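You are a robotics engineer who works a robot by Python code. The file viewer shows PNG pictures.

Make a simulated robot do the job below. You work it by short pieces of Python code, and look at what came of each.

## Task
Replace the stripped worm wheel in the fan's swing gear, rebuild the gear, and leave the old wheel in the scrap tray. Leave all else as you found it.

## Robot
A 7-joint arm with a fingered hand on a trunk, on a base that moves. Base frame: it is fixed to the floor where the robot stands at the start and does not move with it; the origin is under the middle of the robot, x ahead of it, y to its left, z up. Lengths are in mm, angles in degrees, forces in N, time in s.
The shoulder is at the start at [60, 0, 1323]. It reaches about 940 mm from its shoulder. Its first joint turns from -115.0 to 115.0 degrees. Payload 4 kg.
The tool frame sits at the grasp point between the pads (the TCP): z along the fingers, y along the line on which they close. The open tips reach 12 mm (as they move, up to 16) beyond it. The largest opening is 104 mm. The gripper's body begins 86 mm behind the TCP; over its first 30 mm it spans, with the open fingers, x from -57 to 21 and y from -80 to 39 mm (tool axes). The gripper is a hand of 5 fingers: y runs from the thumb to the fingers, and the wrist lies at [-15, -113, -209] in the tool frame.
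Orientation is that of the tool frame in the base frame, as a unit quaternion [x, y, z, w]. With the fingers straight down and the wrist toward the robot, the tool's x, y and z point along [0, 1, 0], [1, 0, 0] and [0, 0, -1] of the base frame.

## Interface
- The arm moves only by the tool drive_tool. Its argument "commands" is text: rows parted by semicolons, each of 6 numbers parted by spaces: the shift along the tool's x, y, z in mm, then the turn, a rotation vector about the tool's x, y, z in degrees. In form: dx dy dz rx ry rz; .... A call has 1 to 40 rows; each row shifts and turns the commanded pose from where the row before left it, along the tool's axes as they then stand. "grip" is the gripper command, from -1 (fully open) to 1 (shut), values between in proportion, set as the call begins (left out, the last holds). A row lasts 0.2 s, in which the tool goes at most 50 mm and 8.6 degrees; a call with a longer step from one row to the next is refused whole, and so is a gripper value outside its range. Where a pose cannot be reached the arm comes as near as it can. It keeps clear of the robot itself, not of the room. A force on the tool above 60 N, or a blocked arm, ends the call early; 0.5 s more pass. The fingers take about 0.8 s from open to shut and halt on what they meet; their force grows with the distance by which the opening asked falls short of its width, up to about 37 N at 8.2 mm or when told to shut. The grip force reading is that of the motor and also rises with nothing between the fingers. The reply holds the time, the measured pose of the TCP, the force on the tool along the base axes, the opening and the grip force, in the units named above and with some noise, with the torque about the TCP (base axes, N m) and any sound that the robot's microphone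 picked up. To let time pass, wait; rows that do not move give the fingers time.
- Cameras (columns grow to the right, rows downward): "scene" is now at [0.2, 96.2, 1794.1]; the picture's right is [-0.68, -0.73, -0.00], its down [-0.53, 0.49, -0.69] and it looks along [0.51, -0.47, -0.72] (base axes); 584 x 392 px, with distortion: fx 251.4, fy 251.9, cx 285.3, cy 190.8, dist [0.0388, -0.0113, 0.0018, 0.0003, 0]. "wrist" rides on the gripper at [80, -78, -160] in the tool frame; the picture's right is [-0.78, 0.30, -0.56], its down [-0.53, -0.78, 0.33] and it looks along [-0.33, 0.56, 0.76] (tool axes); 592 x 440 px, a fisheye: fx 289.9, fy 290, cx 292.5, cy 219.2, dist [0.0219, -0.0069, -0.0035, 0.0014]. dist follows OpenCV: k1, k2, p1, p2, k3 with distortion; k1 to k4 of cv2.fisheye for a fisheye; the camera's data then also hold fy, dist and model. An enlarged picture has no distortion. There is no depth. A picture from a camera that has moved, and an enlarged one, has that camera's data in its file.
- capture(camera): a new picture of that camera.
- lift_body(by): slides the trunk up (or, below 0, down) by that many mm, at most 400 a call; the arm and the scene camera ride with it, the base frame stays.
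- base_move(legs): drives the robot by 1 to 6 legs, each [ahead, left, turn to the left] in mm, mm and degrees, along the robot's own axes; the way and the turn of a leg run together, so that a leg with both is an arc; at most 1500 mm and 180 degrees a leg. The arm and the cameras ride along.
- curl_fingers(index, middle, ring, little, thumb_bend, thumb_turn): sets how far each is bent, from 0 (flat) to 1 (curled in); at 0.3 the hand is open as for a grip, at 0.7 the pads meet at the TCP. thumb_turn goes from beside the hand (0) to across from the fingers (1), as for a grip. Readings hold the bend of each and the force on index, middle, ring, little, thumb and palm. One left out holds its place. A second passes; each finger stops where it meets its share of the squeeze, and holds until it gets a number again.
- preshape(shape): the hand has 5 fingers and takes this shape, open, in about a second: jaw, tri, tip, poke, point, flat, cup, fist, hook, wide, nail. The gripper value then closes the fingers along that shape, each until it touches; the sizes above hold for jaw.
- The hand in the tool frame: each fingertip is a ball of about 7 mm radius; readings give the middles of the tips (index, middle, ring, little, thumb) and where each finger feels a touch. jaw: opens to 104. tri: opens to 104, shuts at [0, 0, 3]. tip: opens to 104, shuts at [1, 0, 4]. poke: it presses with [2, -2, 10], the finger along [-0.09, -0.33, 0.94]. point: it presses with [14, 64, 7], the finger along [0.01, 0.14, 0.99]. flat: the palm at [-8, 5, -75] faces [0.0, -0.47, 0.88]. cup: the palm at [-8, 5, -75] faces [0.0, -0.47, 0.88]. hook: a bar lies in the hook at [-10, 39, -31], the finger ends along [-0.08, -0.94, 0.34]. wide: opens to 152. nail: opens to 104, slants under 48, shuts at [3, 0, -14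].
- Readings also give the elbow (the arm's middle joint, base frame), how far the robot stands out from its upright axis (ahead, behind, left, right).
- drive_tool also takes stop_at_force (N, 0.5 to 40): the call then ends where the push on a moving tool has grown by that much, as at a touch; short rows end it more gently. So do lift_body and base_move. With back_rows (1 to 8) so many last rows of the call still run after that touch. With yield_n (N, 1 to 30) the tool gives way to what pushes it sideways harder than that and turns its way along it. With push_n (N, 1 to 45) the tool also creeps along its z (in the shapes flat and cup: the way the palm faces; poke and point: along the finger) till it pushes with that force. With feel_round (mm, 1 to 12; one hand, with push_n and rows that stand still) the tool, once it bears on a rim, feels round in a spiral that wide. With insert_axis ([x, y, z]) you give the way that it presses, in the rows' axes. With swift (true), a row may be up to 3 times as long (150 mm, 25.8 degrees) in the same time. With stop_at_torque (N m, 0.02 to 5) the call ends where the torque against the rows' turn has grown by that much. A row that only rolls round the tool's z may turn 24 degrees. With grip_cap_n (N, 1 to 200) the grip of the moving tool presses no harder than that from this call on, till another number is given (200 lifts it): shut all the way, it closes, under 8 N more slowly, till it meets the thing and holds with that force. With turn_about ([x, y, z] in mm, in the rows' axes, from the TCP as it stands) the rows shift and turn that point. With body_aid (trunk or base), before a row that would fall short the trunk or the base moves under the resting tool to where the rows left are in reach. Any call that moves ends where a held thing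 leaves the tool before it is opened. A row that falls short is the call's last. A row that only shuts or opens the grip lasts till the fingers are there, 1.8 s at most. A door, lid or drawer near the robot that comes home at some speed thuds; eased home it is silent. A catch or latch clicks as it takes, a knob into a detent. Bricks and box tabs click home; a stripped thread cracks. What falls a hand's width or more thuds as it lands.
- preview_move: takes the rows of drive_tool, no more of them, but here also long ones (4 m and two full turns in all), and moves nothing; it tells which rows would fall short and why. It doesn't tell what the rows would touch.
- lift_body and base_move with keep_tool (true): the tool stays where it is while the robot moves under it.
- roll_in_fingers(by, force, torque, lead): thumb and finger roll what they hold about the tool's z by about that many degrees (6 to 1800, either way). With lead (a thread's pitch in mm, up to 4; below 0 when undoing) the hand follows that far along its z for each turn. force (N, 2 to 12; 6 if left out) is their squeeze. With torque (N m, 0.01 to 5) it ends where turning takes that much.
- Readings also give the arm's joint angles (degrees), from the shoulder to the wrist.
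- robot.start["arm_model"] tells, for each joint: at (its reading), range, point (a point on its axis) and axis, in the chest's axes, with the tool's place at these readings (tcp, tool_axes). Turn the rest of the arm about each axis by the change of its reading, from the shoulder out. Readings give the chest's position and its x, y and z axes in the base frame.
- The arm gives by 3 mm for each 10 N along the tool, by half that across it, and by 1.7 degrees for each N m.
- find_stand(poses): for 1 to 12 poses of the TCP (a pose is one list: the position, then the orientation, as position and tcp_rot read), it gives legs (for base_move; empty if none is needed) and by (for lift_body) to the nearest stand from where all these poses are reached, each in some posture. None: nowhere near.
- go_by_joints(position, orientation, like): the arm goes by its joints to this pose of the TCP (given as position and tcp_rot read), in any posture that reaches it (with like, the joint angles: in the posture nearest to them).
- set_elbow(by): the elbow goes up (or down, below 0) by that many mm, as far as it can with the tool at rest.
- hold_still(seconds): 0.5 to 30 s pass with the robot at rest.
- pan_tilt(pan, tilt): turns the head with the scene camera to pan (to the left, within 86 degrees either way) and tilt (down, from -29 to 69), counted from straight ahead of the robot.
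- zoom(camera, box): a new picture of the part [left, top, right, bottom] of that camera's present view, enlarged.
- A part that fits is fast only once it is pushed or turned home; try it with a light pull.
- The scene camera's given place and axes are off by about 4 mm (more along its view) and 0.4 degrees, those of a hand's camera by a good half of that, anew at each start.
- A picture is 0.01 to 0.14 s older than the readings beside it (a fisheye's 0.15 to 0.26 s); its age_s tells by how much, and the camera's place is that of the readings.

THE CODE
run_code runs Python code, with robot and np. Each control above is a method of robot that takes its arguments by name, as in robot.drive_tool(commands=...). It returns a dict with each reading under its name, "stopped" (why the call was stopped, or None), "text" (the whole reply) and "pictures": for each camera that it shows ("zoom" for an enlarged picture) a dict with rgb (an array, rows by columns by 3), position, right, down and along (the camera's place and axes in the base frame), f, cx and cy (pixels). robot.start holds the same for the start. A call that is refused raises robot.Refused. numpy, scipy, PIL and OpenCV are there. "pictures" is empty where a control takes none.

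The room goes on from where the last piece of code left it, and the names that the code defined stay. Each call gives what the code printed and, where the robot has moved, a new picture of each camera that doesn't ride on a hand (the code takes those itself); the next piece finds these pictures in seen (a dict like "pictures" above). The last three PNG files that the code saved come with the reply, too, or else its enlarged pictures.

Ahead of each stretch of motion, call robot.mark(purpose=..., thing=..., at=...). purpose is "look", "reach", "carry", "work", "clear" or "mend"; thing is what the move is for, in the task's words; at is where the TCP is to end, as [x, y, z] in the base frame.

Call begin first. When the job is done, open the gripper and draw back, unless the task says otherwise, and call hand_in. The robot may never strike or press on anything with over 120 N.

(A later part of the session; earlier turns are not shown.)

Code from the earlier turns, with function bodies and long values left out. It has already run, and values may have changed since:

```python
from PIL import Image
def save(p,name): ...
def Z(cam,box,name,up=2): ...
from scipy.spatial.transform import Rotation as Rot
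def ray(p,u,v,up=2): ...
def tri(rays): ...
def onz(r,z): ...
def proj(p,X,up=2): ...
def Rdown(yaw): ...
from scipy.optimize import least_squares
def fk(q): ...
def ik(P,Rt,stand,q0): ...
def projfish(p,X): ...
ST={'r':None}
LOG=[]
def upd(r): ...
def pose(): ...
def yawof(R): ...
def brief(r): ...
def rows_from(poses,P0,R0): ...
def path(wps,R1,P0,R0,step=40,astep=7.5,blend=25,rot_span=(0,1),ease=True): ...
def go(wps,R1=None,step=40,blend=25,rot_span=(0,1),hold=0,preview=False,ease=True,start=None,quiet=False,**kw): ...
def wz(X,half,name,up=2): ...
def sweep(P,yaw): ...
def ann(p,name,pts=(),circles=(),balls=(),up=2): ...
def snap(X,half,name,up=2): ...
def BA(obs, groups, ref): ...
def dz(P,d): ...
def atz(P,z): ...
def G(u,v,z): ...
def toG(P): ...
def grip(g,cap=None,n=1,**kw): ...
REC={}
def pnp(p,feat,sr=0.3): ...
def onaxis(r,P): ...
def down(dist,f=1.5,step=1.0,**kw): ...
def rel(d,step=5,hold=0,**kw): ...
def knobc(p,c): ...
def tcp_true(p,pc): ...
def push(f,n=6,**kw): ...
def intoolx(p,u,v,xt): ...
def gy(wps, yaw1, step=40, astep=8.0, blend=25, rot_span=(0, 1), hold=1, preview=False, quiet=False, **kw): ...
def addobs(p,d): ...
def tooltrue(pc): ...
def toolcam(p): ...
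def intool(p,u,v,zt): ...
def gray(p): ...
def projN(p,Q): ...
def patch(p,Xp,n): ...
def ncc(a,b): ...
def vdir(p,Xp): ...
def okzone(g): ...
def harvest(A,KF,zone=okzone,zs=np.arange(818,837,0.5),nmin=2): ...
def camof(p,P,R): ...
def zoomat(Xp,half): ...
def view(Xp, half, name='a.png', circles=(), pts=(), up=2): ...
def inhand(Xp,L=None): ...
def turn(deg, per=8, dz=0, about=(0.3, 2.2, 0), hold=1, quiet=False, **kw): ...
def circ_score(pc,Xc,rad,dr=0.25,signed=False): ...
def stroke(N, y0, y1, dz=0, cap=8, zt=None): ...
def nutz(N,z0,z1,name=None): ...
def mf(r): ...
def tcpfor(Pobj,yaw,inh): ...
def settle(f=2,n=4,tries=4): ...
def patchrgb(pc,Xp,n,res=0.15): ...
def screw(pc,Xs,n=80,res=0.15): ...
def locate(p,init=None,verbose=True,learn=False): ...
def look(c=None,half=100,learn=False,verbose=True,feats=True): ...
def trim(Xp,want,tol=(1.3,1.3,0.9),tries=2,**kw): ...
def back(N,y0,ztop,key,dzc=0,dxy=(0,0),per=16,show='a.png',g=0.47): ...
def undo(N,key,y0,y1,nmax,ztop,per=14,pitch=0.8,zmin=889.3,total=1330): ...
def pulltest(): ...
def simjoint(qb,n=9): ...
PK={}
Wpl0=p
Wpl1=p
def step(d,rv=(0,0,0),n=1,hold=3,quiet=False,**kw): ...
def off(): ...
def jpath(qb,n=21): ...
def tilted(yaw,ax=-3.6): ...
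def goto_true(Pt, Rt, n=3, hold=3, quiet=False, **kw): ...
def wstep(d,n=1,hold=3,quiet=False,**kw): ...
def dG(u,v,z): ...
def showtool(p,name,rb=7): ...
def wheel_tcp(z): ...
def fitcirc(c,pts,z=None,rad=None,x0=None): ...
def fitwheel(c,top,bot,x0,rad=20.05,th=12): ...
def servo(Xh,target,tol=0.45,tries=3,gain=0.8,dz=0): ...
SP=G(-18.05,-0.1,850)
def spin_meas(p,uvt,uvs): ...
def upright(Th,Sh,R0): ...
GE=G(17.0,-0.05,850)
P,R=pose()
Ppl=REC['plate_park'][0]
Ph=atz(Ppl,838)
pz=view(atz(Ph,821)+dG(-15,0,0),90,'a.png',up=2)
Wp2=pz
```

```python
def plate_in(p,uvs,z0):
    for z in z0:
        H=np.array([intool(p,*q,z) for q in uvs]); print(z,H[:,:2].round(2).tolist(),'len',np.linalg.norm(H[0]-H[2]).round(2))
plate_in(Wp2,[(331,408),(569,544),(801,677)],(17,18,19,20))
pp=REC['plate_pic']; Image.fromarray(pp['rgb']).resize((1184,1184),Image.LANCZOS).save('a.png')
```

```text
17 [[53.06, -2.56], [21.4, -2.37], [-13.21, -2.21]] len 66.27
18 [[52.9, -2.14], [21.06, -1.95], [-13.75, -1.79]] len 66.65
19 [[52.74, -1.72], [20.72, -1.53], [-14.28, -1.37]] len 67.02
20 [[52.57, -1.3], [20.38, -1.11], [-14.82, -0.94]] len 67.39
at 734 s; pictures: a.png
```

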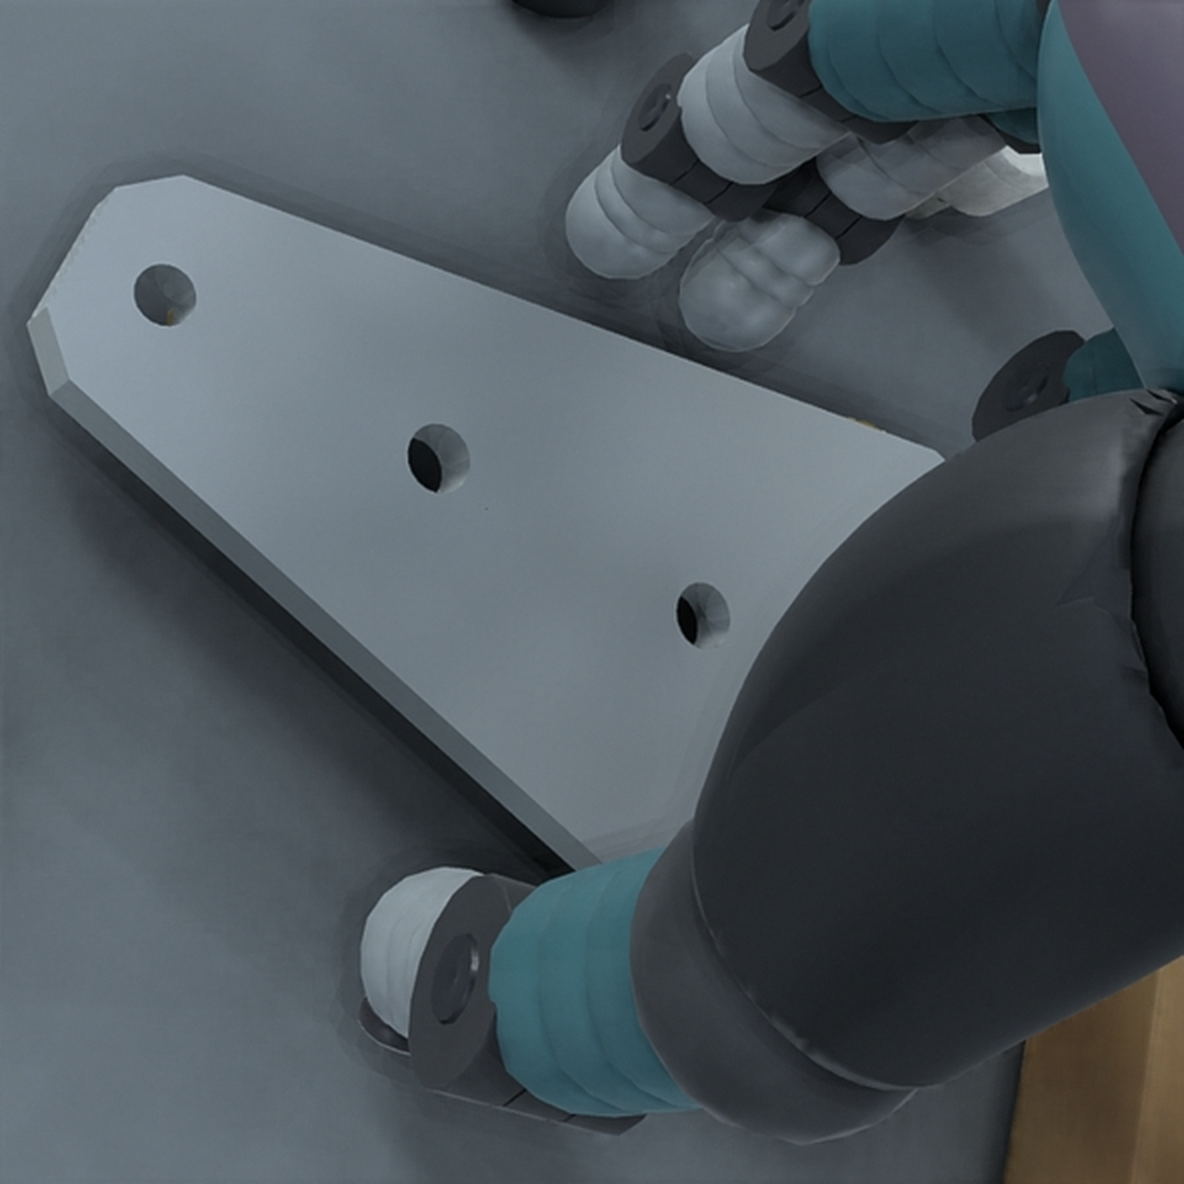

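```python
P,R=pose()
r=go([P+R.apply([-1.5,-1.3,19.0])],R,step=7,hold=3)
P,R=pose(); pz=zoomat(P+dG(-15,0,0),90); pz['c']=camof(pz,P,R); ann(pz['c'],'a.png',circles=[(P+R.apply([x,-0.3,-0.5]),3.3) for x in (54.2,22.3,-12.7)]); Wp3=pz
```

```text
t 735.5 P [711.2, -65.5, 820.8] yaw -8.4 tilt(0.0,0.0) F [0.0, 0.0, 0.3] T [-0.01, 0.0, 0.0] w 73.0 gf 0.0 ff [0.0, 0.0, 0.0, 0.0, 0.0, 0.1] stop None
    {'mean force': [-0.14, 0.07, -0.12], "joints allow a turn about the tool's z of": [50.0, -360.0]}
at 736 s; pictures: scene, a.png
```

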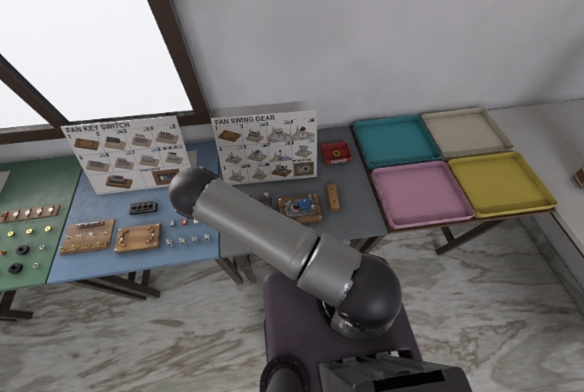

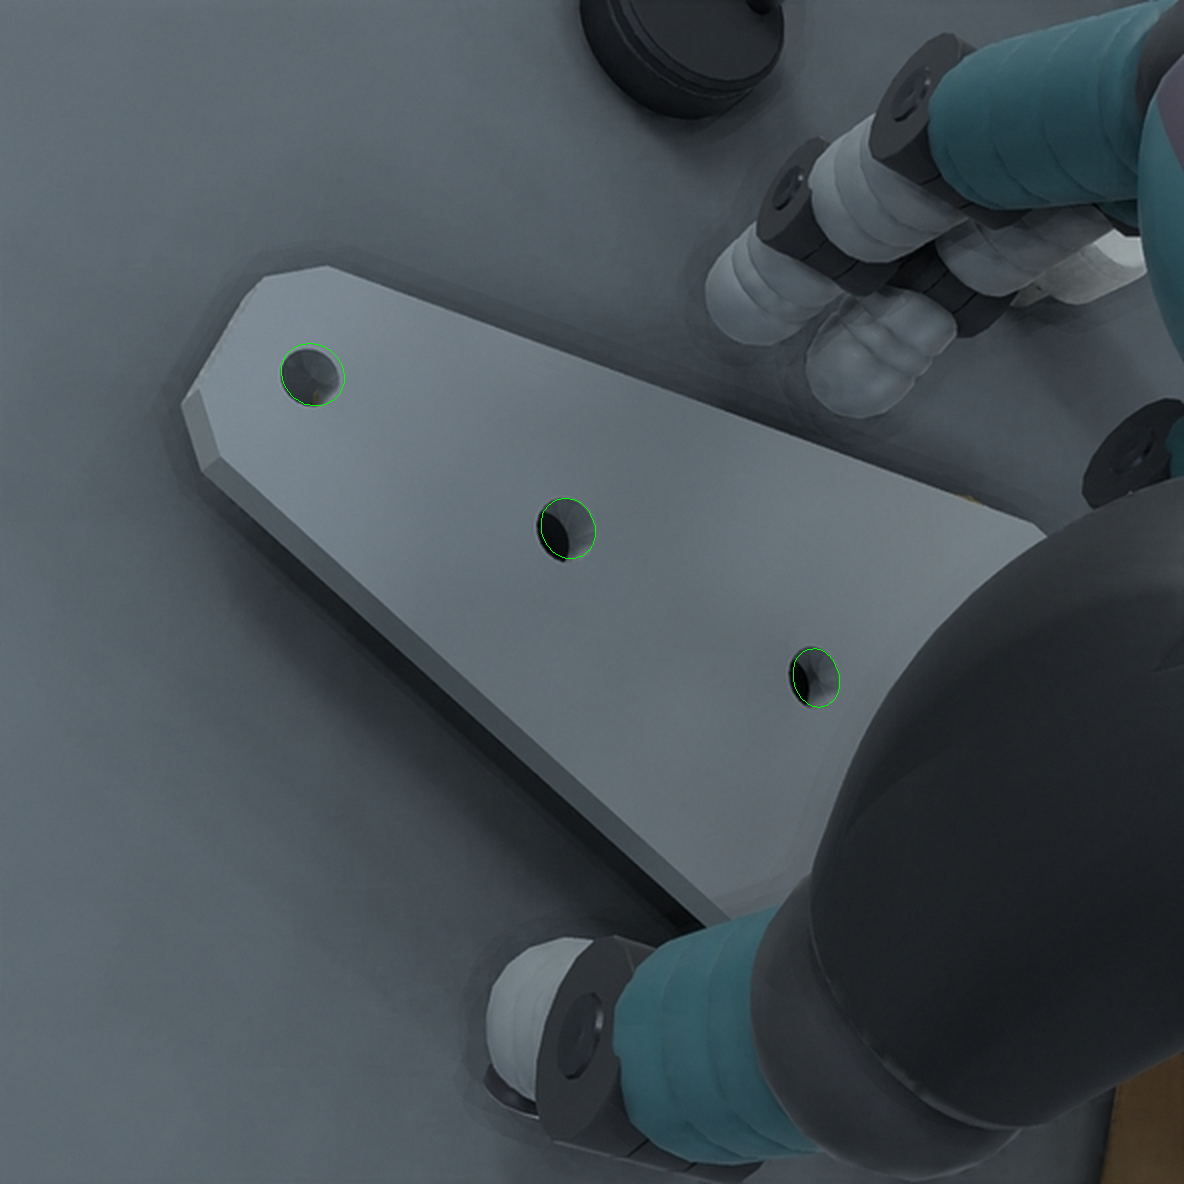

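```python
robot.mark(purpose='work',thing='plate',at=ST['r']['position'])
r=upd(robot.drive_tool(commands='0 0 0.3 0 0 0; 0 0 0 0 0 0',grip=1,grip_cap_n=10)); brief(r)
robot.mark(purpose='carry',thing='plate',at=list(np.array(ST['r']['position'])+[0,0,15]))
r=wstep([0,0,15],n=4,hold=3)
P,R=pose(); pz=zoomat(P+dG(-15,0,0),90); pz['c']=camof(pz,P,R); ann(pz['c'],'a.png',circles=[(P+R.apply([x,-0.3,-0.5]),3.3) for x in (54.2,22.3,-12.7)]); Wp4=pz
```

```text
t 738.0 P [710.3, -65.3, 819.5] yaw -8.4 tilt(0.0,0.0) F [-0.2, -0.2, 0.3] T [0.01, -0.02, 0.0] w 43.1 gf 10.0 ff [4.8, 5.0, 0.0, 0.0, 9.7, 0.0] stop None
    {'touch': [[8.1, 19.8, 3.9], [-9.2, 23.8, 3.6], None, None, [-1.0, -29.1, 3.8]], "joints allow a turn about the tool's z of": [50.0, -360.0]}
t 739.5 P [711.7, -66.4, 835.5] yaw -8.4 tilt(0.0,0.0) F [0.8, -0.2, -0.9] T [0.02, 0.01, 0.02] w 43.2 gf 10.3 ff [4.7, 4.8, 0.1, 0.1, 9.6, 0.1] stop None
    {'mean force': [-0.2, 0.21, -0.63], 'touch': [[7.4, 20.5, 3.9], [-9.9, 24.8, 3.6], None, None, [-1.4, -29.2, 2.9]], "joints allow a turn about the tool's z of": [80.0, -360.0]}
at 740 s; pictures: scene, a.png
```

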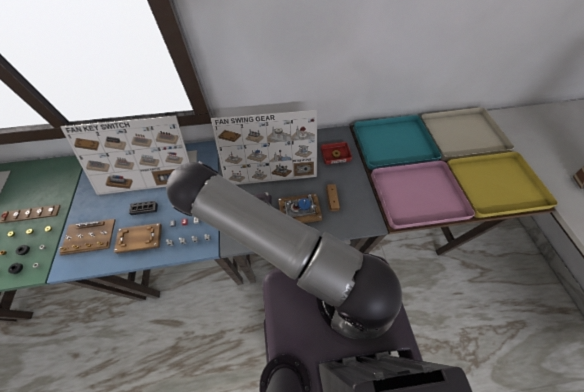

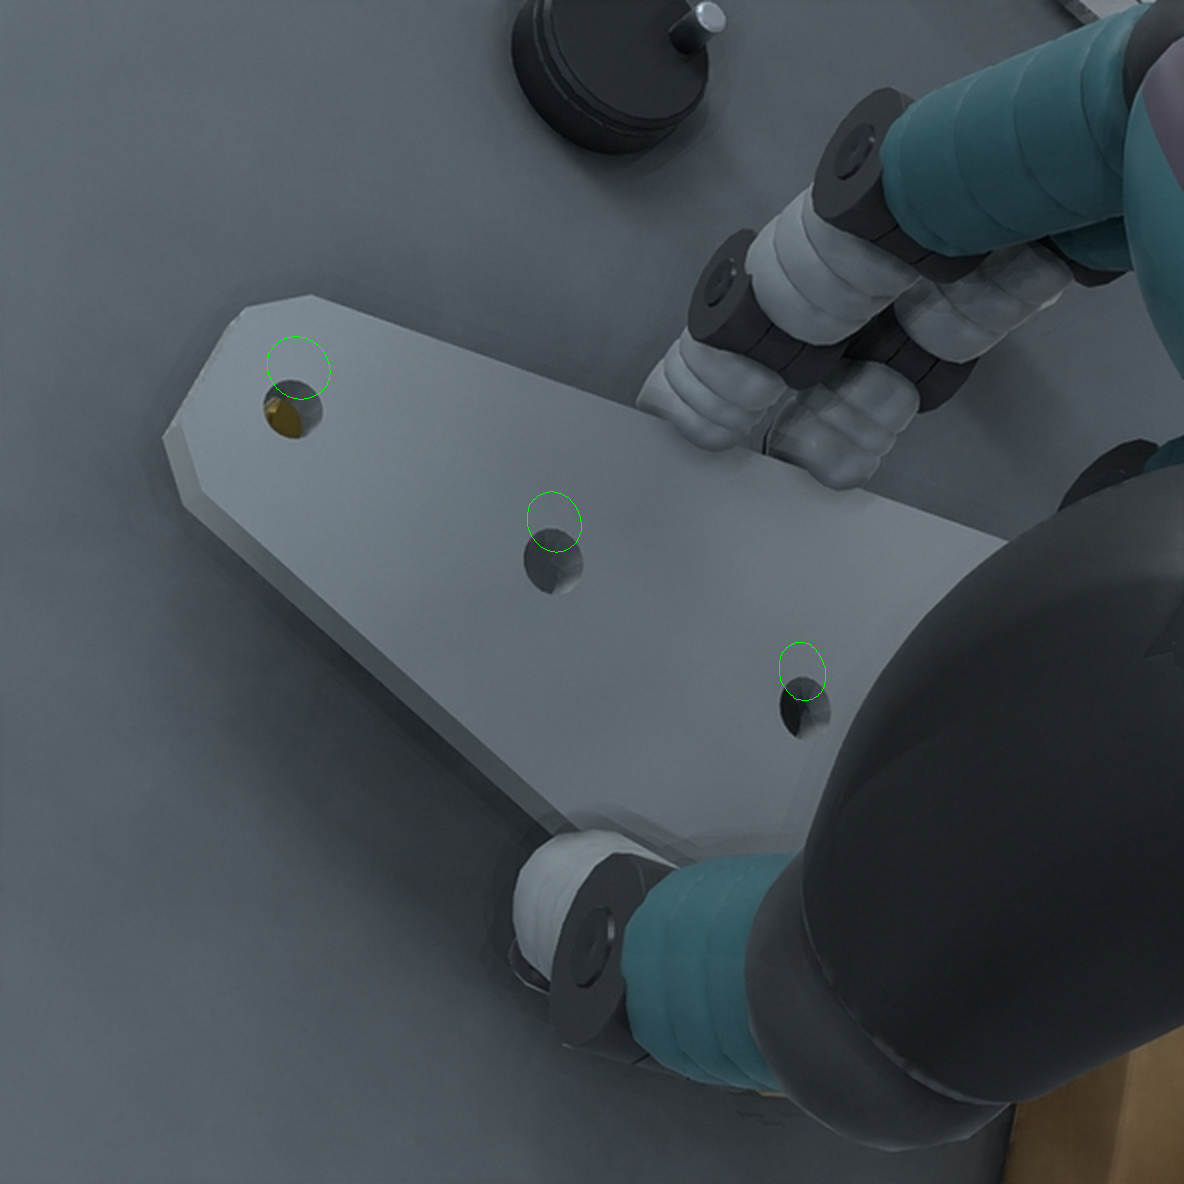

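```python
plate_in(Wp4,[(293,408),(553,561),(805,708)],(-2,-1,0))
P,R=pose()
HS=np.array([20.6,-4.3,-0.8])
Ph=atz(SP,913)-Rdown(-8.6).apply(HS)-[1.4,0.3,-0.9]
robot.mark(purpose='carry',thing='plate',at=list(atz(Ph,876)))
r=gy([atz(P,932),atz(Ph,932),Ph],-8.6,blend=22,hold=4,step=28)
L=look()
pz=view(L['Pt']+dG(-15,0,0),90,'a.png',up=2); Wp5=pz
ann(Wpl0['c'],'b.png',circles=[(G(-49.9,-0.1,876.2),3.3),(atz(SP,876.2),3.3),(atz(GE,876.2),3.3)])
```

```text
-2 [[53.06, -5.1], [21.3, -4.99], [-13.51, -4.74]] len 66.58
-1 [[52.88, -4.64], [20.92, -4.54], [-14.11, -4.29]] len 67.0
0 [[52.7, -4.19], [20.54, -4.08], [-14.71, -3.83]] len 67.42
t 743.0 P [686.9, -236.8, 912.3] yaw -8.9 tilt(0.0,0.0) F [-0.4, -0.4, -0.8] T [-0.01, 0.02, -0.01] w 43.4 gf 9.7 ff [4.7, 4.8, 0.1, 0.1, 9.5, 0.0] stop None
    {'mean force': [0.08, -0.03, -0.8], 'touch': [[8.9, 19.9, 3.8], [-9.6, 24.0, 4.6], None, None, [-0.2, -28.8, 2.4]], "joints allow a turn about the tool's z of": [210.0, -340.0]}
look scr 3 res 0.03 G [  2.75   3.61 911.08] true-read [ 0.55  1.17 -1.22] rot [-0.11  0.11 -0.02]
at 743 s; pictures: scene, a.png, b.png
```

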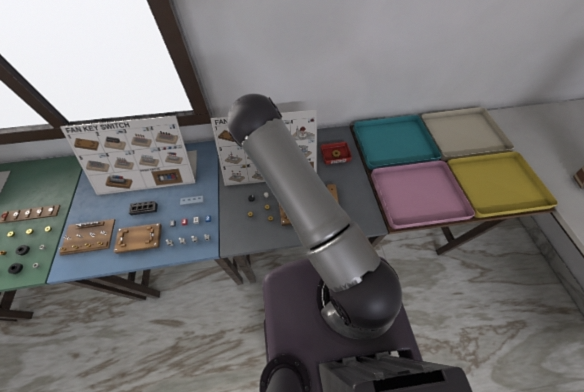

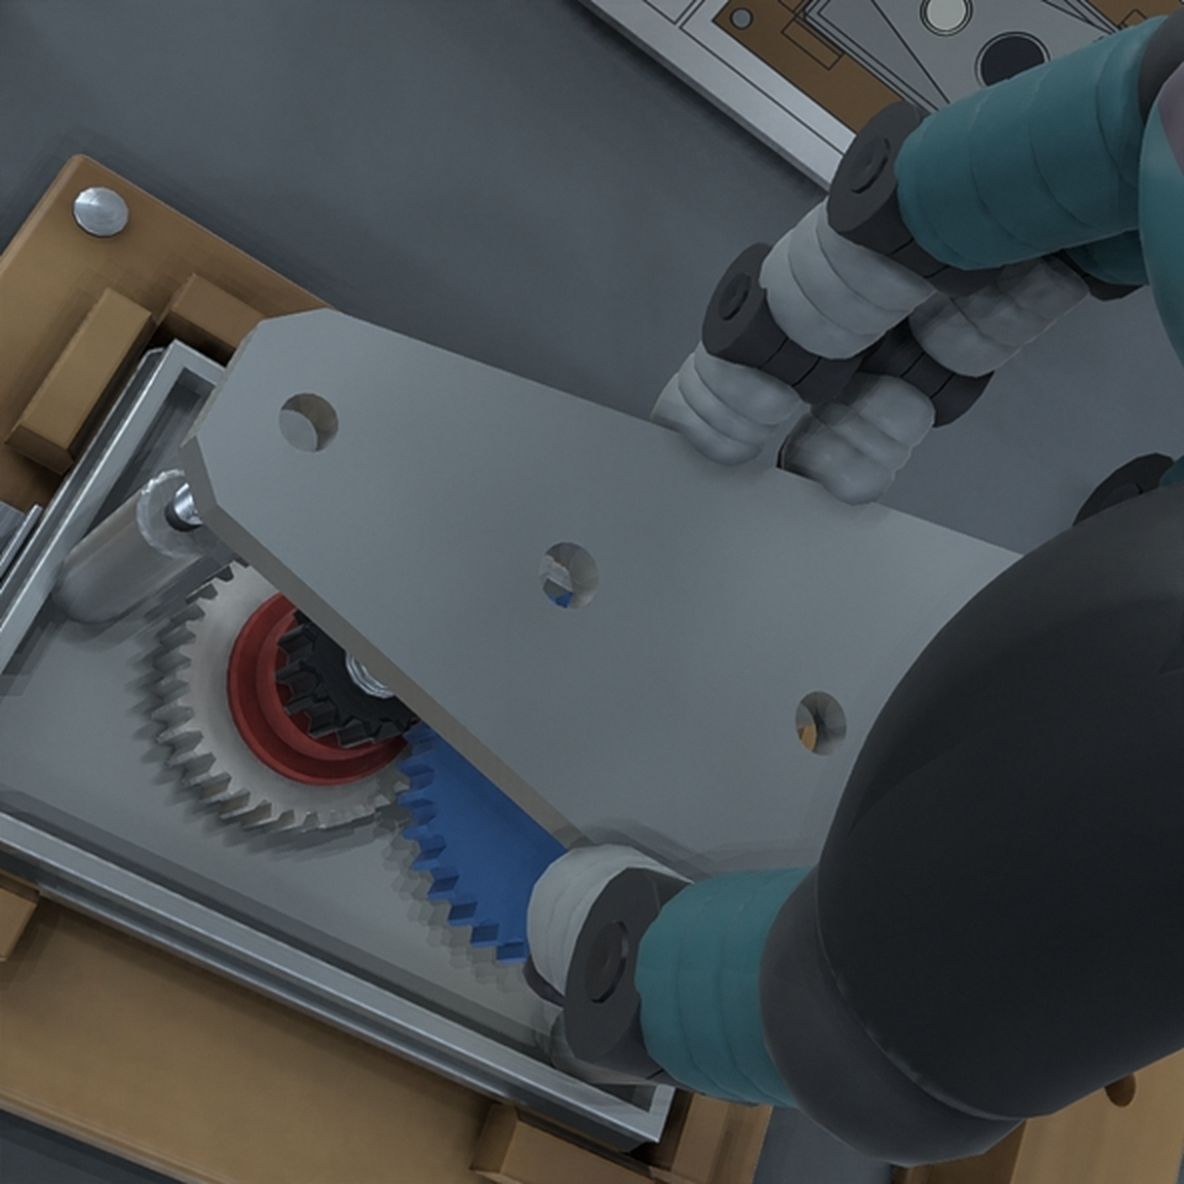

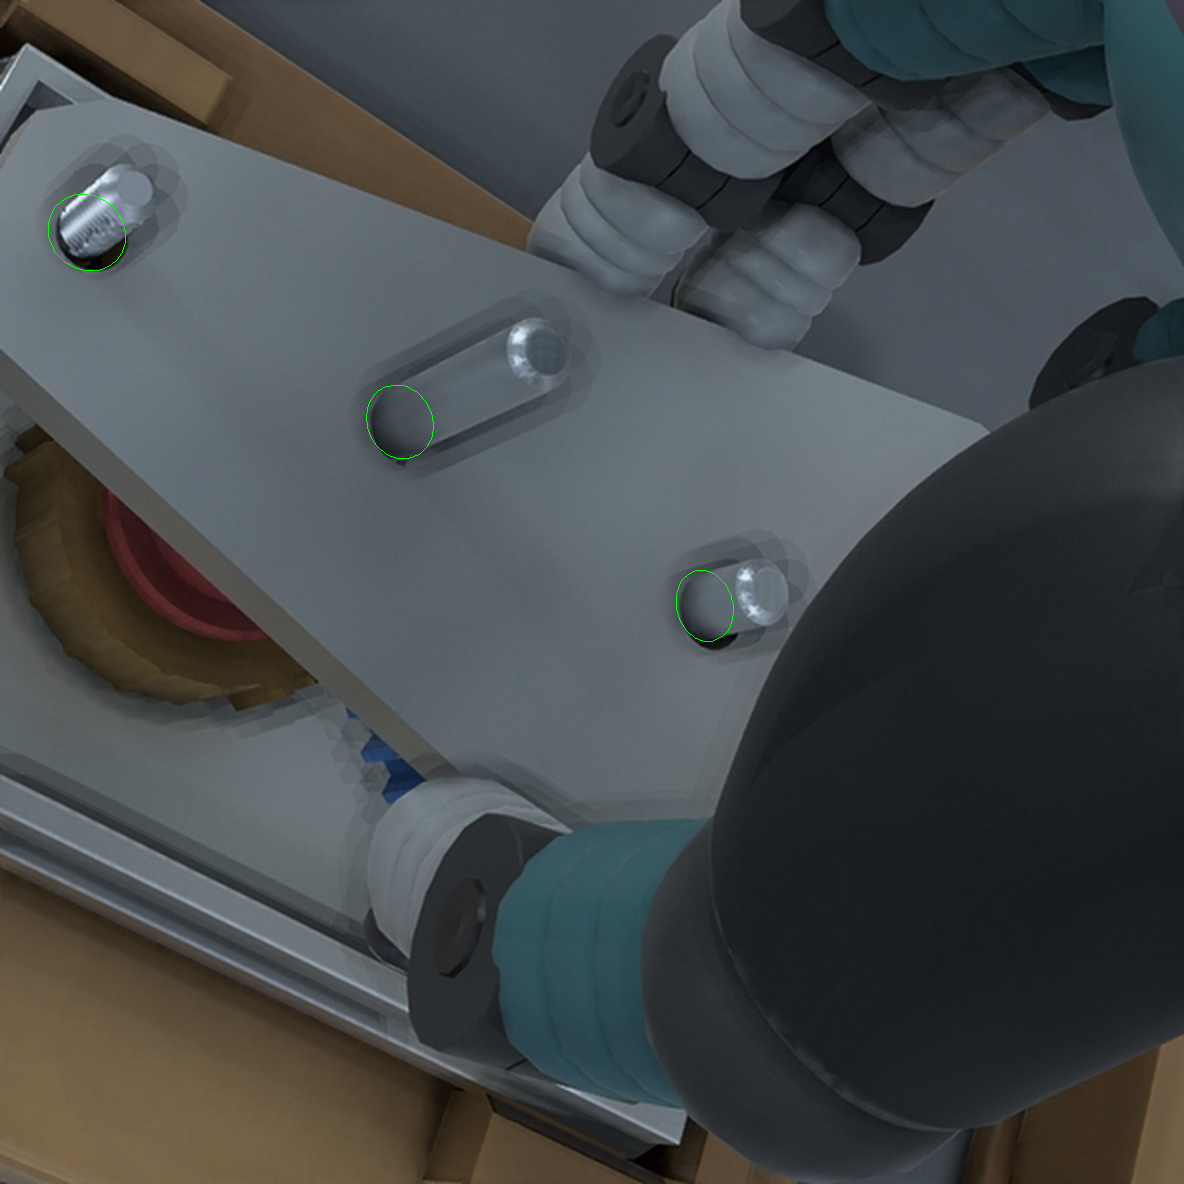

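```python
mp=[(331,408),(569,544),(801,677),(348,304),(287,317),(230,419),(244,482),(1017,529),(715,898)]
M=np.array([intool(Wp2,*q,18.7) for q in mp])
# plate frame: origin at the spindle hole, x toward the gear hole, z up
ex=M[2]-M[0]; ex/=np.linalg.norm(ex); ez=np.array([0,0,-1.]); ey=np.cross(ez,ex)
PM=(M-M[1])@np.c_[ex,ey,ez]; print(PM.round(2))
def fitplate(c,pts,back,front,x0):
    def f(x):
        R=Rot.from_rotvec(np.radians(x[3:]))*Rot.from_euler('z',-98.6,degrees=True); W=x[:3]+R.apply(PM); out=[]
        for i,q in enumerate(pts):
            if q is not None: out+=list(proj(c,W[i])-np.array(q))
        for (i,j),q in (((3,7),back),((6,8),front)):
            a,b=proj(c,W[i]),proj(c,W[j]); d=(b-a)/np.linalg.norm(b-a); v=np.array(q)-a; out.append(d[0]*v[1]-d[1]*v[0])
        return np.array(out)
    s=least_squares(f,np.r_[x0,0,0,0]); x=s.x
    R=Rot.from_rotvec(np.radians(x[3:]))*Rot.from_euler('z',-98.6,degrees=True)
    cov=np.linalg.inv(s.jac.T@s.jac); print('sd',np.sqrt(np.diag(cov)).round(2),'res',np.abs(s.fun).max().round(1))
    return x[:3],R
print(toG(G(0,0,0)+Rot.from_euler('z',-98.6,degrees=True).apply([100,0,0])))
Cp,Rp=fitplate(Wp5['c'],[(309,422),(569,576),(821,723),(330,308),(262,321),(198,436),(215,503)],(1020,554),(585,838),atz(SP,912))
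for q in [PM[0],PM[1],PM[2],[62.3,26,0],[62.3,-26,0]]: print(toG(Cp+Rp.apply(q)).round(2))
```

```text
[[-31.97  -0.02   0.  ]
 [  0.     0.     0.  ]
 [ 34.94  -0.02   0.  ]
 [-35.95  11.94   0.  ]
 [-41.08   6.73   0.  ]
 [-40.81  -6.81   0.  ]
 [-36.25 -12.14   0.  ]
 [ 60.45  35.29   0.  ]
 [ 33.26 -28.59   0.  ]]
[100.    -0.12   0.  ]
sd [0.18 0.14 0.43 0.45 0.39 0.18] res 2.3
[-49.69  -0.3  911.35]
[-17.72  -0.52 911.6 ]
[ 17.22  -0.82 911.88]
[ 44.77  24.99 912.52]
[ 44.38 -27.   911.68]
at 743 s; pictures: none, as the robot has not moved
```

```python
Rpl=Rot.from_euler('z',-98.53,degrees=True)
PH_R=L['Rt'].inv()*Rp; PH_P=inhand(Cp)
def plate_goal(z):
    Rt=Rpl*PH_R.inv(); return atz(SP,z)-Rt.apply(PH_P),Rt
def plate_now():
    L=ST['L']; C=L['Pt']+L['Rt'].apply(PH_P); R=L['Rt']*PH_R
    print('plate',[toG(C+R.apply(q)).round(1).tolist() for q in [PM[0],PM[1],PM[2],[62.3,26,0],[62.3,-26,0]]]); return C,R
goto_true(*plate_goal(907),n=2,hold=3)
L=look(); C,R=plate_now()
pz=view(L['Pt']+dG(-20,0,0),70,'a.png',up=2,circles=[(C+R.apply(PM[i]),3.3) for i in range(3)])
```

```text
t 744.1 P [687.7, -235.0, 906.9] yaw -8.4 tilt(-1.2,0.8) F [0.7, -0.3, -1.2] T [0.04, 0.01, 0.01] w 43.4 gf 9.8 ff [4.7, 4.8, 0.0, 0.0, 9.5, 0.0] stop None
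    {'mean force': [0.17, 0.12, -0.8], 'touch': [[8.0, 19.9, 3.6], [-10.1, 23.4, 3.9], None, None, [-0.6, -29.8, 2.7]], "joints allow a turn about the tool's z of": [210.0, -340.0]}
look scr 3 res 0.04 G [  2.93   4.76 906.27] true-read [ 0.85 -0.98 -0.63] rot [-0.08  0.04 -0.02]
plate [[-49.5, 0.4, 907.3], [-17.5, 0.5, 907.1], [17.4, 0.5, 907.0], [44.8, 26.5, 906.8], [44.8, -25.5, 907.0]]
at 744 s; pictures: scene, a.png
```

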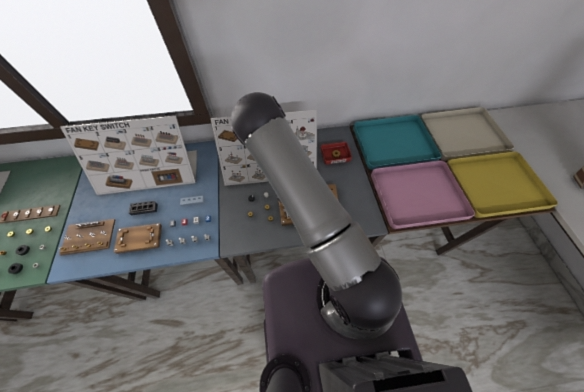

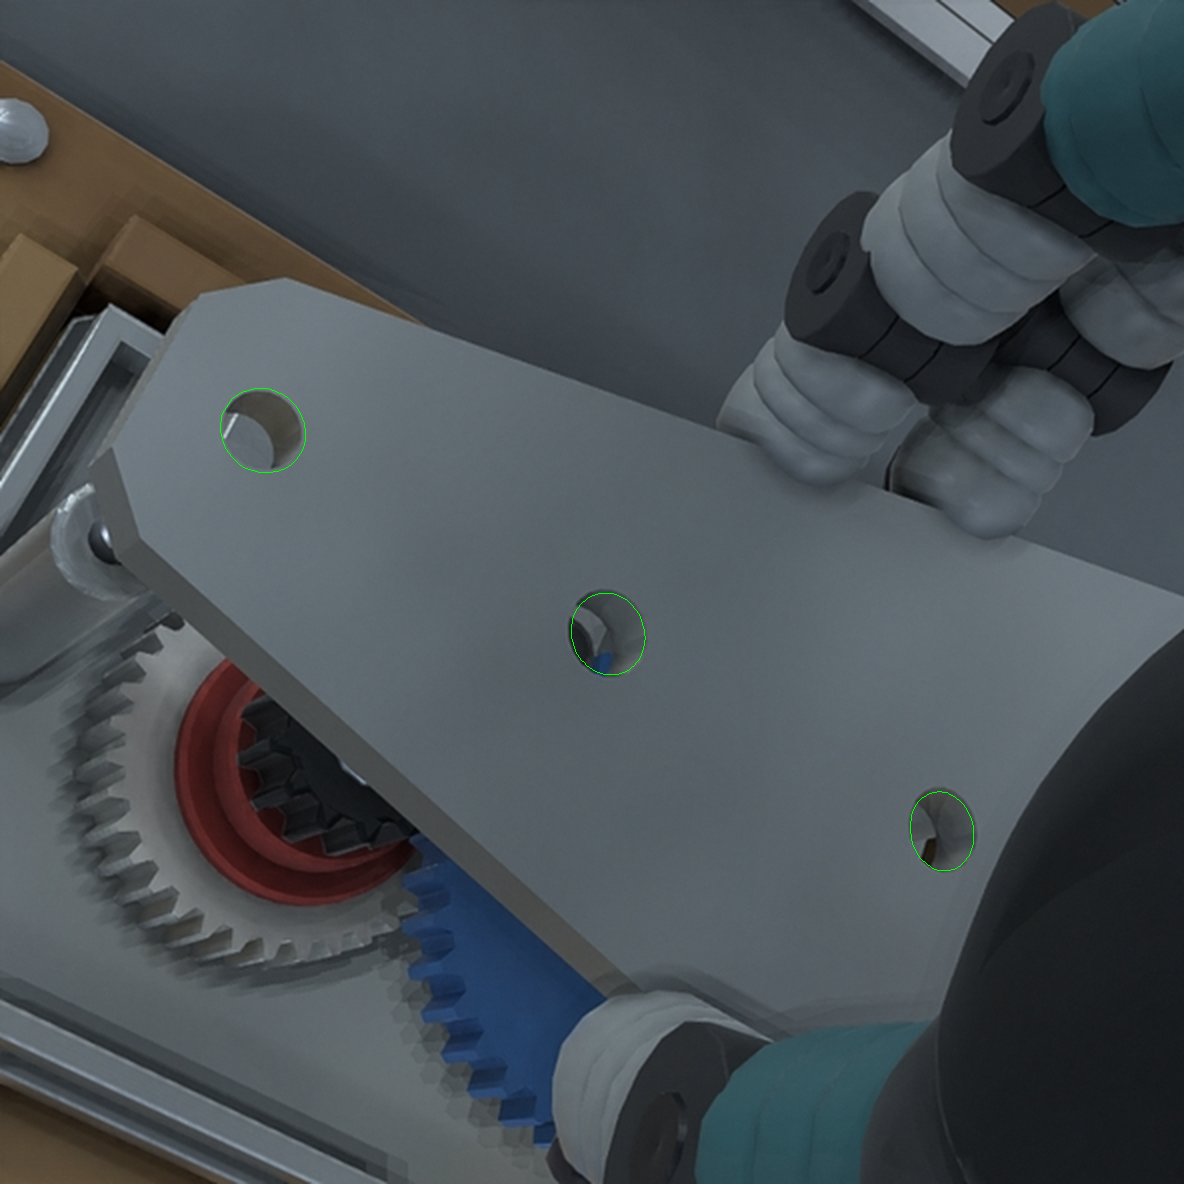

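```python
P,R=pose()
ds=[dG(-0.25,-0.3,-1.5)]+[dG(0,0,-1.5)]*3+[dG(0,0,-2.5)]*3
rows=['%.3f %.3f %.3f 0 0 0'%tuple(R.inv().apply(d)) for d in ds]+['0 0 0 0 0 0']*3
r=upd(robot.drive_tool(commands='; '.join(rows),stop_at_force=2.5)); brief(r)
L=look(); C,R=plate_now()
pz=view(L['Pt']+dG(-20,0,0),70,'a.png',up=2,circles=[(C+R.apply(PM[i]),3.3) for i in range(3)])
```

```text
t 746.3 P [687.2, -235.7, 893.8] yaw -8.4 tilt(-1.2,0.8) F [0.3, 0.1, -0.3] T [-0.03, -0.02, 0.02] w 43.4 gf 9.9 ff [4.7, 4.7, 0.1, 0.0, 9.5, 0.0] stop None
    {'mean force': [-0.09, 0.03, -0.48], 'touch': [[8.5, 19.6, 3.4], [-9.9, 24.4, 3.5], None, None, [-0.4, -29.2, 2.6]], "joints allow a turn about the tool's z of": [210.0, -330.0]}
look scr 3 res 0.02 G [  1.47   4.62 892.78] true-read [ 1.43  1.18 -1.02] rot [-0.04  0.03 -0.01]
plate [[-50.9, 0.3, 893.8], [-19.0, 0.3, 893.6], [16.0, 0.3, 893.5], [43.3, 26.4, 893.2], [43.4, -25.6, 893.5]]
at 746 s; pictures: scene, a.png
```

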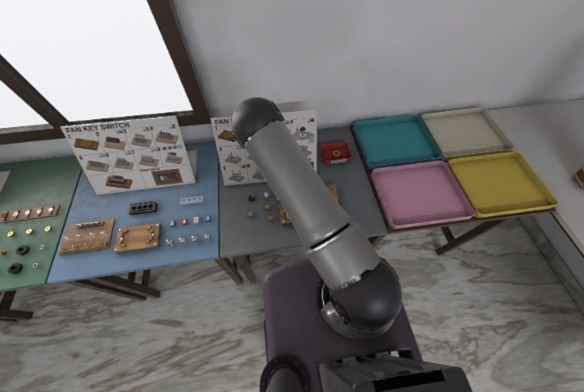

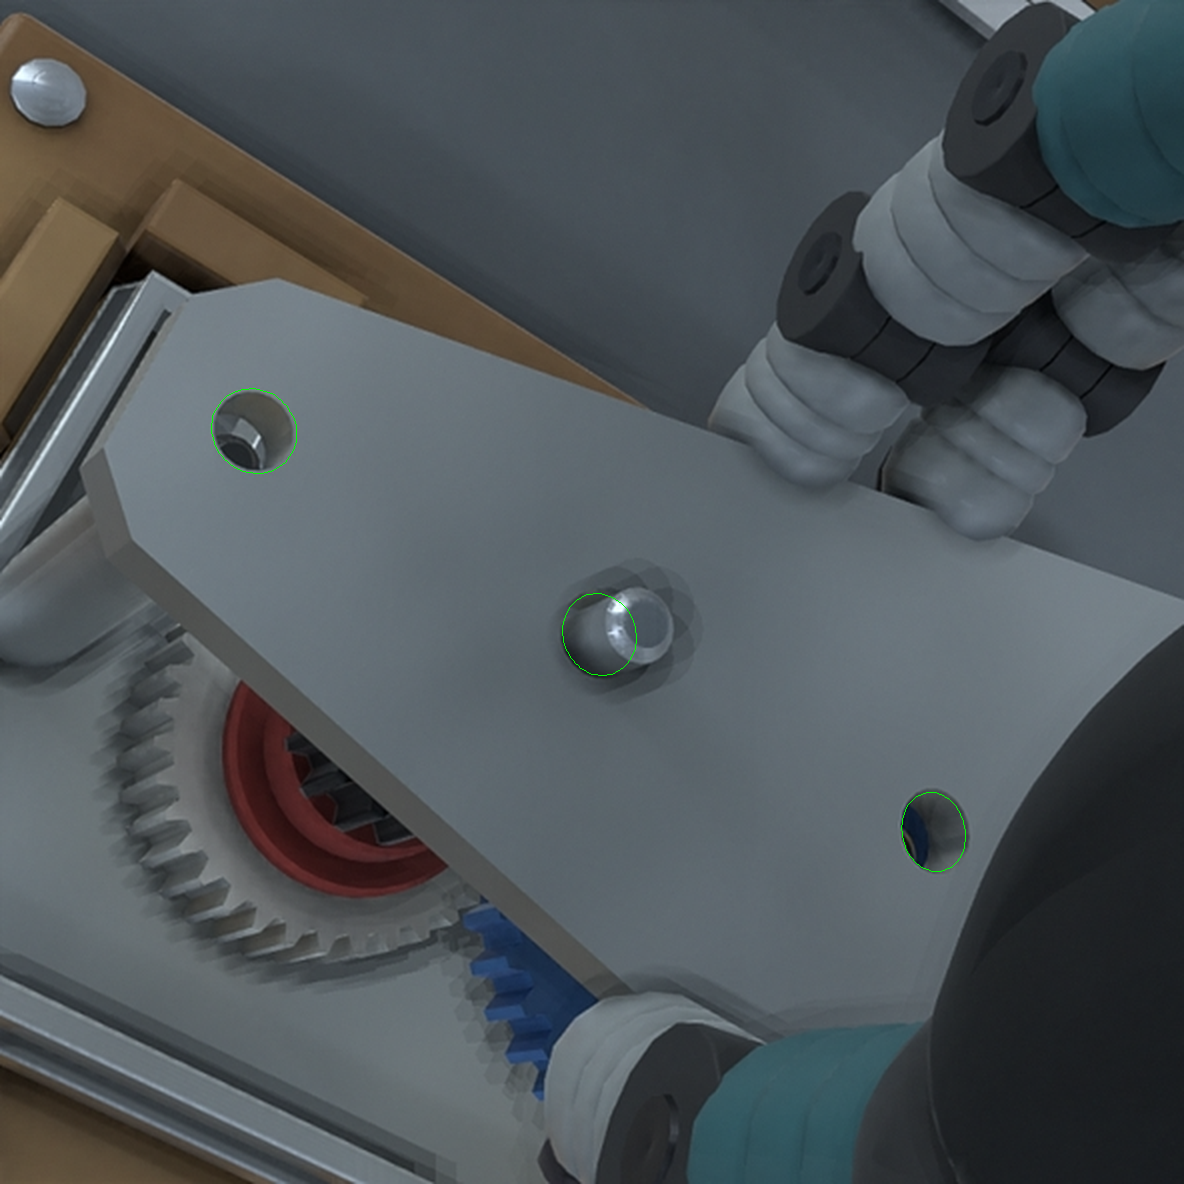

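```python
P,R=pose()
ds=[dG(0.9,-0.35,-0.8),dG(0,0,-0.8)]+[dG(0,0,-1.3)]*6
rows=['%.3f %.3f %.3f 0 0 0'%tuple(R.inv().apply(d)) for d in ds]+['0 0 0 0 0 0']*3
r=upd(robot.drive_tool(commands='; '.join(rows),stop_at_force=2.5)); brief(r)
L=look(); C,R=plate_now()
pz=view(L['Pt']+dG(-20,0,0),70,'a.png',up=2,circles=[(C+R.apply(PM[i]),3.3) for i in range(3)])
```

```text
t 748.8 P [687.5, -235.9, 885.0] yaw -8.4 tilt(-1.1,0.9) F [0.7, -0.2, -0.1] T [0.03, 0.02, -0.01] w 42.8 gf 9.9 ff [5.4, 3.6, 0.0, 0.1, 8.8, 0.0] stop None
    {'mean force': [0.4, -0.38, 0.41], 'touch': [[8.0, 19.8, 3.8], [-10.5, 24.7, 3.9], None, None, [-0.9, -28.1, 2.4]], "joints allow a turn about the tool's z of": [210.0, -330.0]}
look scr 3 res 0.03 G [  2.24   3.6  884.46] true-read [ 0.01  0.77 -0.54] rot [-0.08  0.07 -0.04]
plate [[-50.1, -0.7, 885.5], [-18.2, -0.7, 885.3], [16.8, -0.7, 885.2], [44.1, 25.3, 884.9], [44.1, -26.7, 885.1]]
at 749 s; pictures: scene, a.png
```

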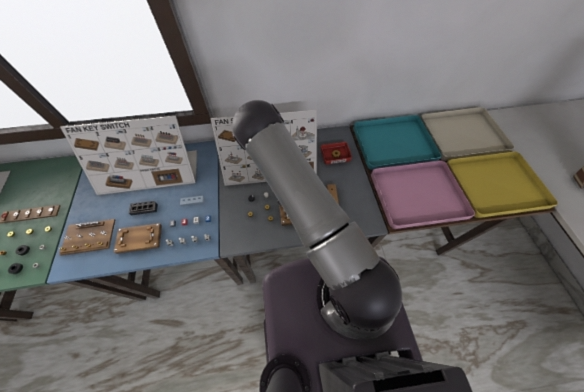

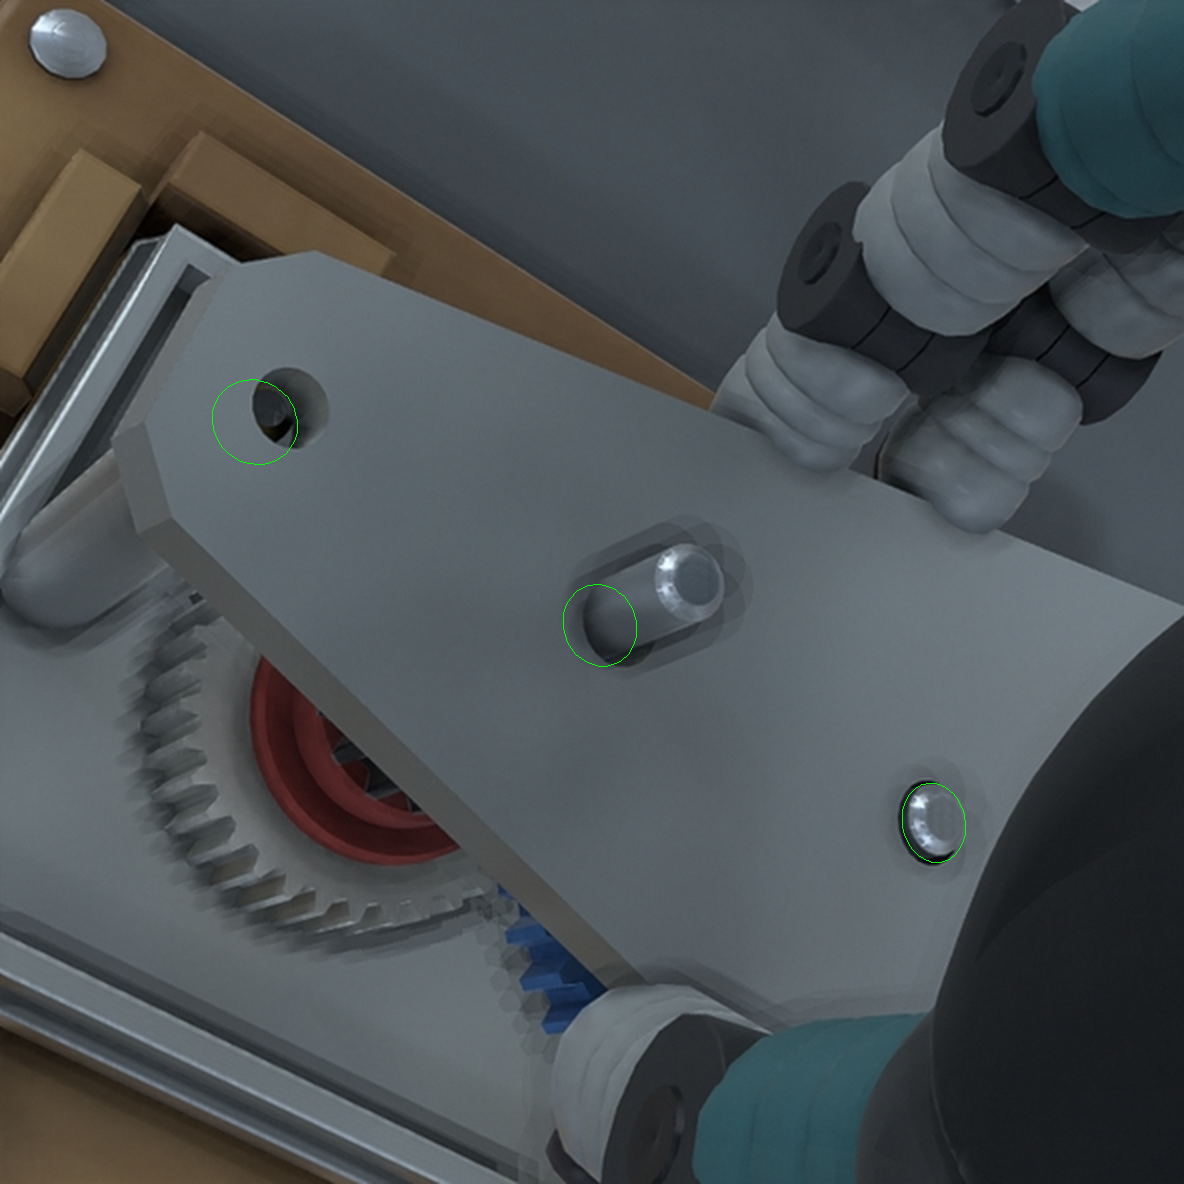

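```python
Wp6=pz
Cp,Rp=fitplate(Wp6['c'],[(291,408),(621,624),(933,821),(316,250),(236,265),(147,422),(173,516)],(1184,604),(640,983),atz(SP,887))
for q in [PM[0],PM[1],PM[2],[62.3,26,0],[62.3,-26,0],PM[0]+[0,0,-5]]: print(toG(Cp+Rp.apply(q)).round(2))
pz=view(G(-49.9,-0.1,888),14,'a.png',up=2,circles=[(G(-49.9,-0.1,886.5),1.6),(G(-49.9,-0.1,885.6),2.5),(Cp+Rp.apply(PM[0]),3.1),(Cp+Rp.apply(PM[0]+[0,0,-5]),3.1)])
```

```text
sd [0.14 0.13 0.36 0.29 0.27 0.13] res 4.5
[-49.24  -0.92 891.74]
[-17.5   -0.67 887.96]
[ 17.2   -0.45 883.83]
[ 44.16  25.77 880.45]
[ 44.57 -26.23 880.75]
[-49.83  -0.96 886.78]
at 749 s; pictures: a.png
```

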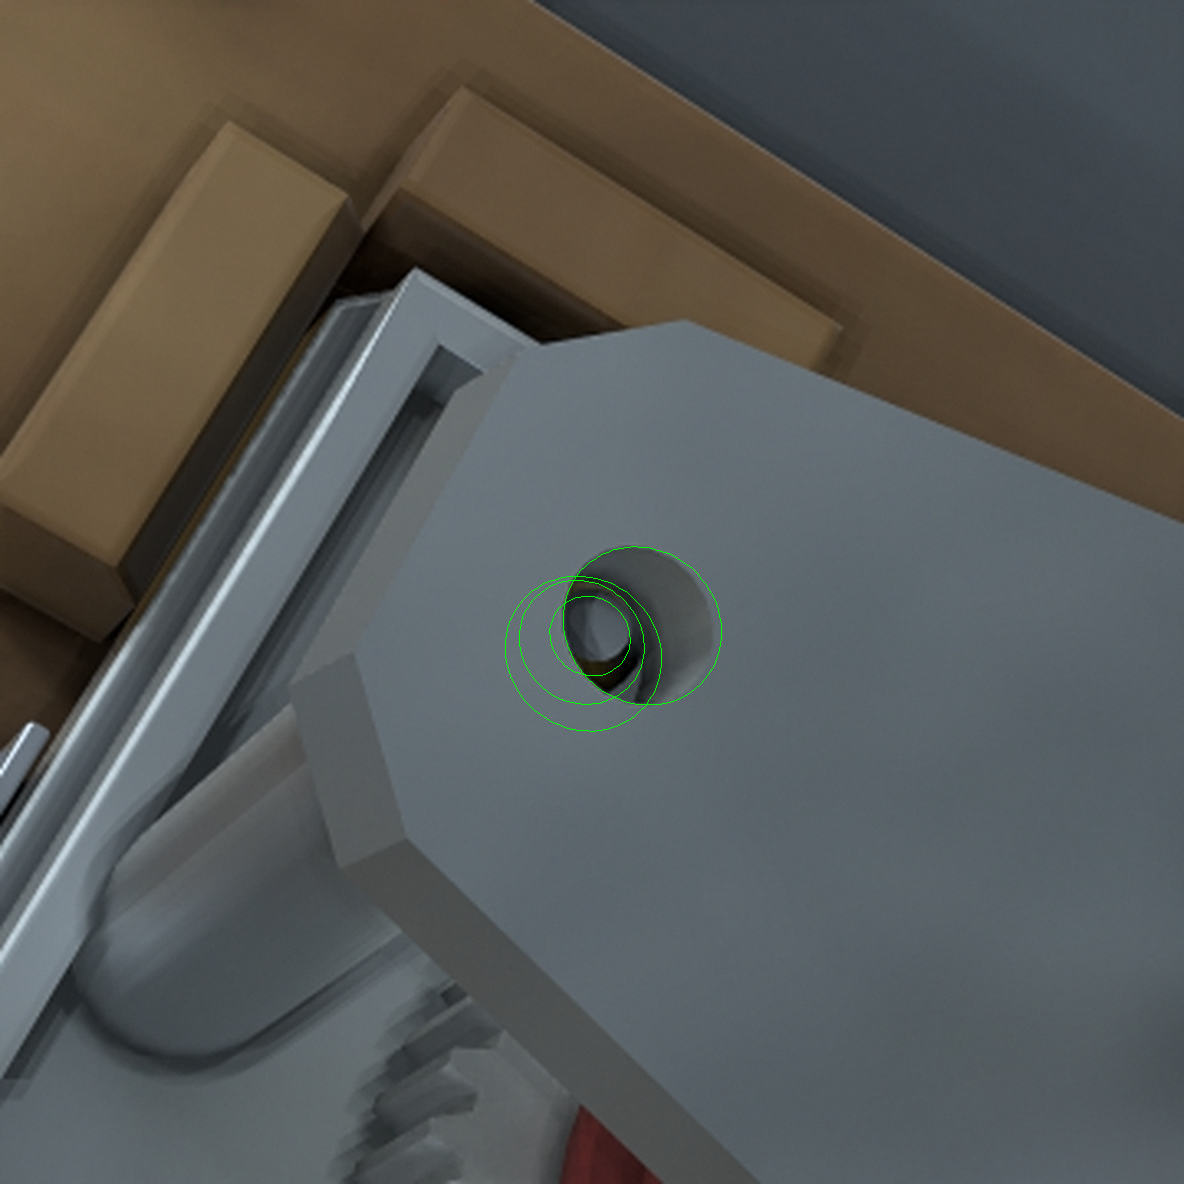

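```python
robot.mark(purpose='carry',thing='plate',at=ST['r']['position'])
P,R=pose(); d=R.inv().apply(dG(0,0.7,0))
r=step(d,rv=(0,0,0.5),n=2,hold=4)
L=look(); C,R=plate_now()
pz=view(L['Pt']+dG(-20,0,0),70,'a.png',up=2,circles=[(C+R.apply(PM[i]),3.3) for i in range(3)]); Wp7=pz
```

```text
t 750.1 P [685.6, -235.8, 885.2] yaw -8.8 tilt(-1.2,0.8) F [0.3, -0.9, -0.3] T [0.01, 0.01, 0.0] w 42.8 gf 10.0 ff [5.3, 4.4, 0.1, 0.0, 8.7, 0.0] stop None
    {'mean force': [0.86, -0.63, -0.85], 'touch': [[7.2, 18.7, 4.0], [-10.0, 25.4, 3.6], None, None, [-0.5, -27.9, 3.0]], "joints allow a turn about the tool's z of": [210.0, -330.0]}
look scr 3 res 0.05 G [  2.16   3.5  883.47] true-read [ 1.82  0.76 -1.73] rot [-0.06  0.03 -0.21]
plate [[-50.3, -0.4, 884.5], [-18.3, -0.6, 884.3], [16.6, -0.9, 884.2], [44.2, 24.9, 884.0], [43.8, -27.1, 884.2]]
at 750 s; pictures: scene, a.png
```

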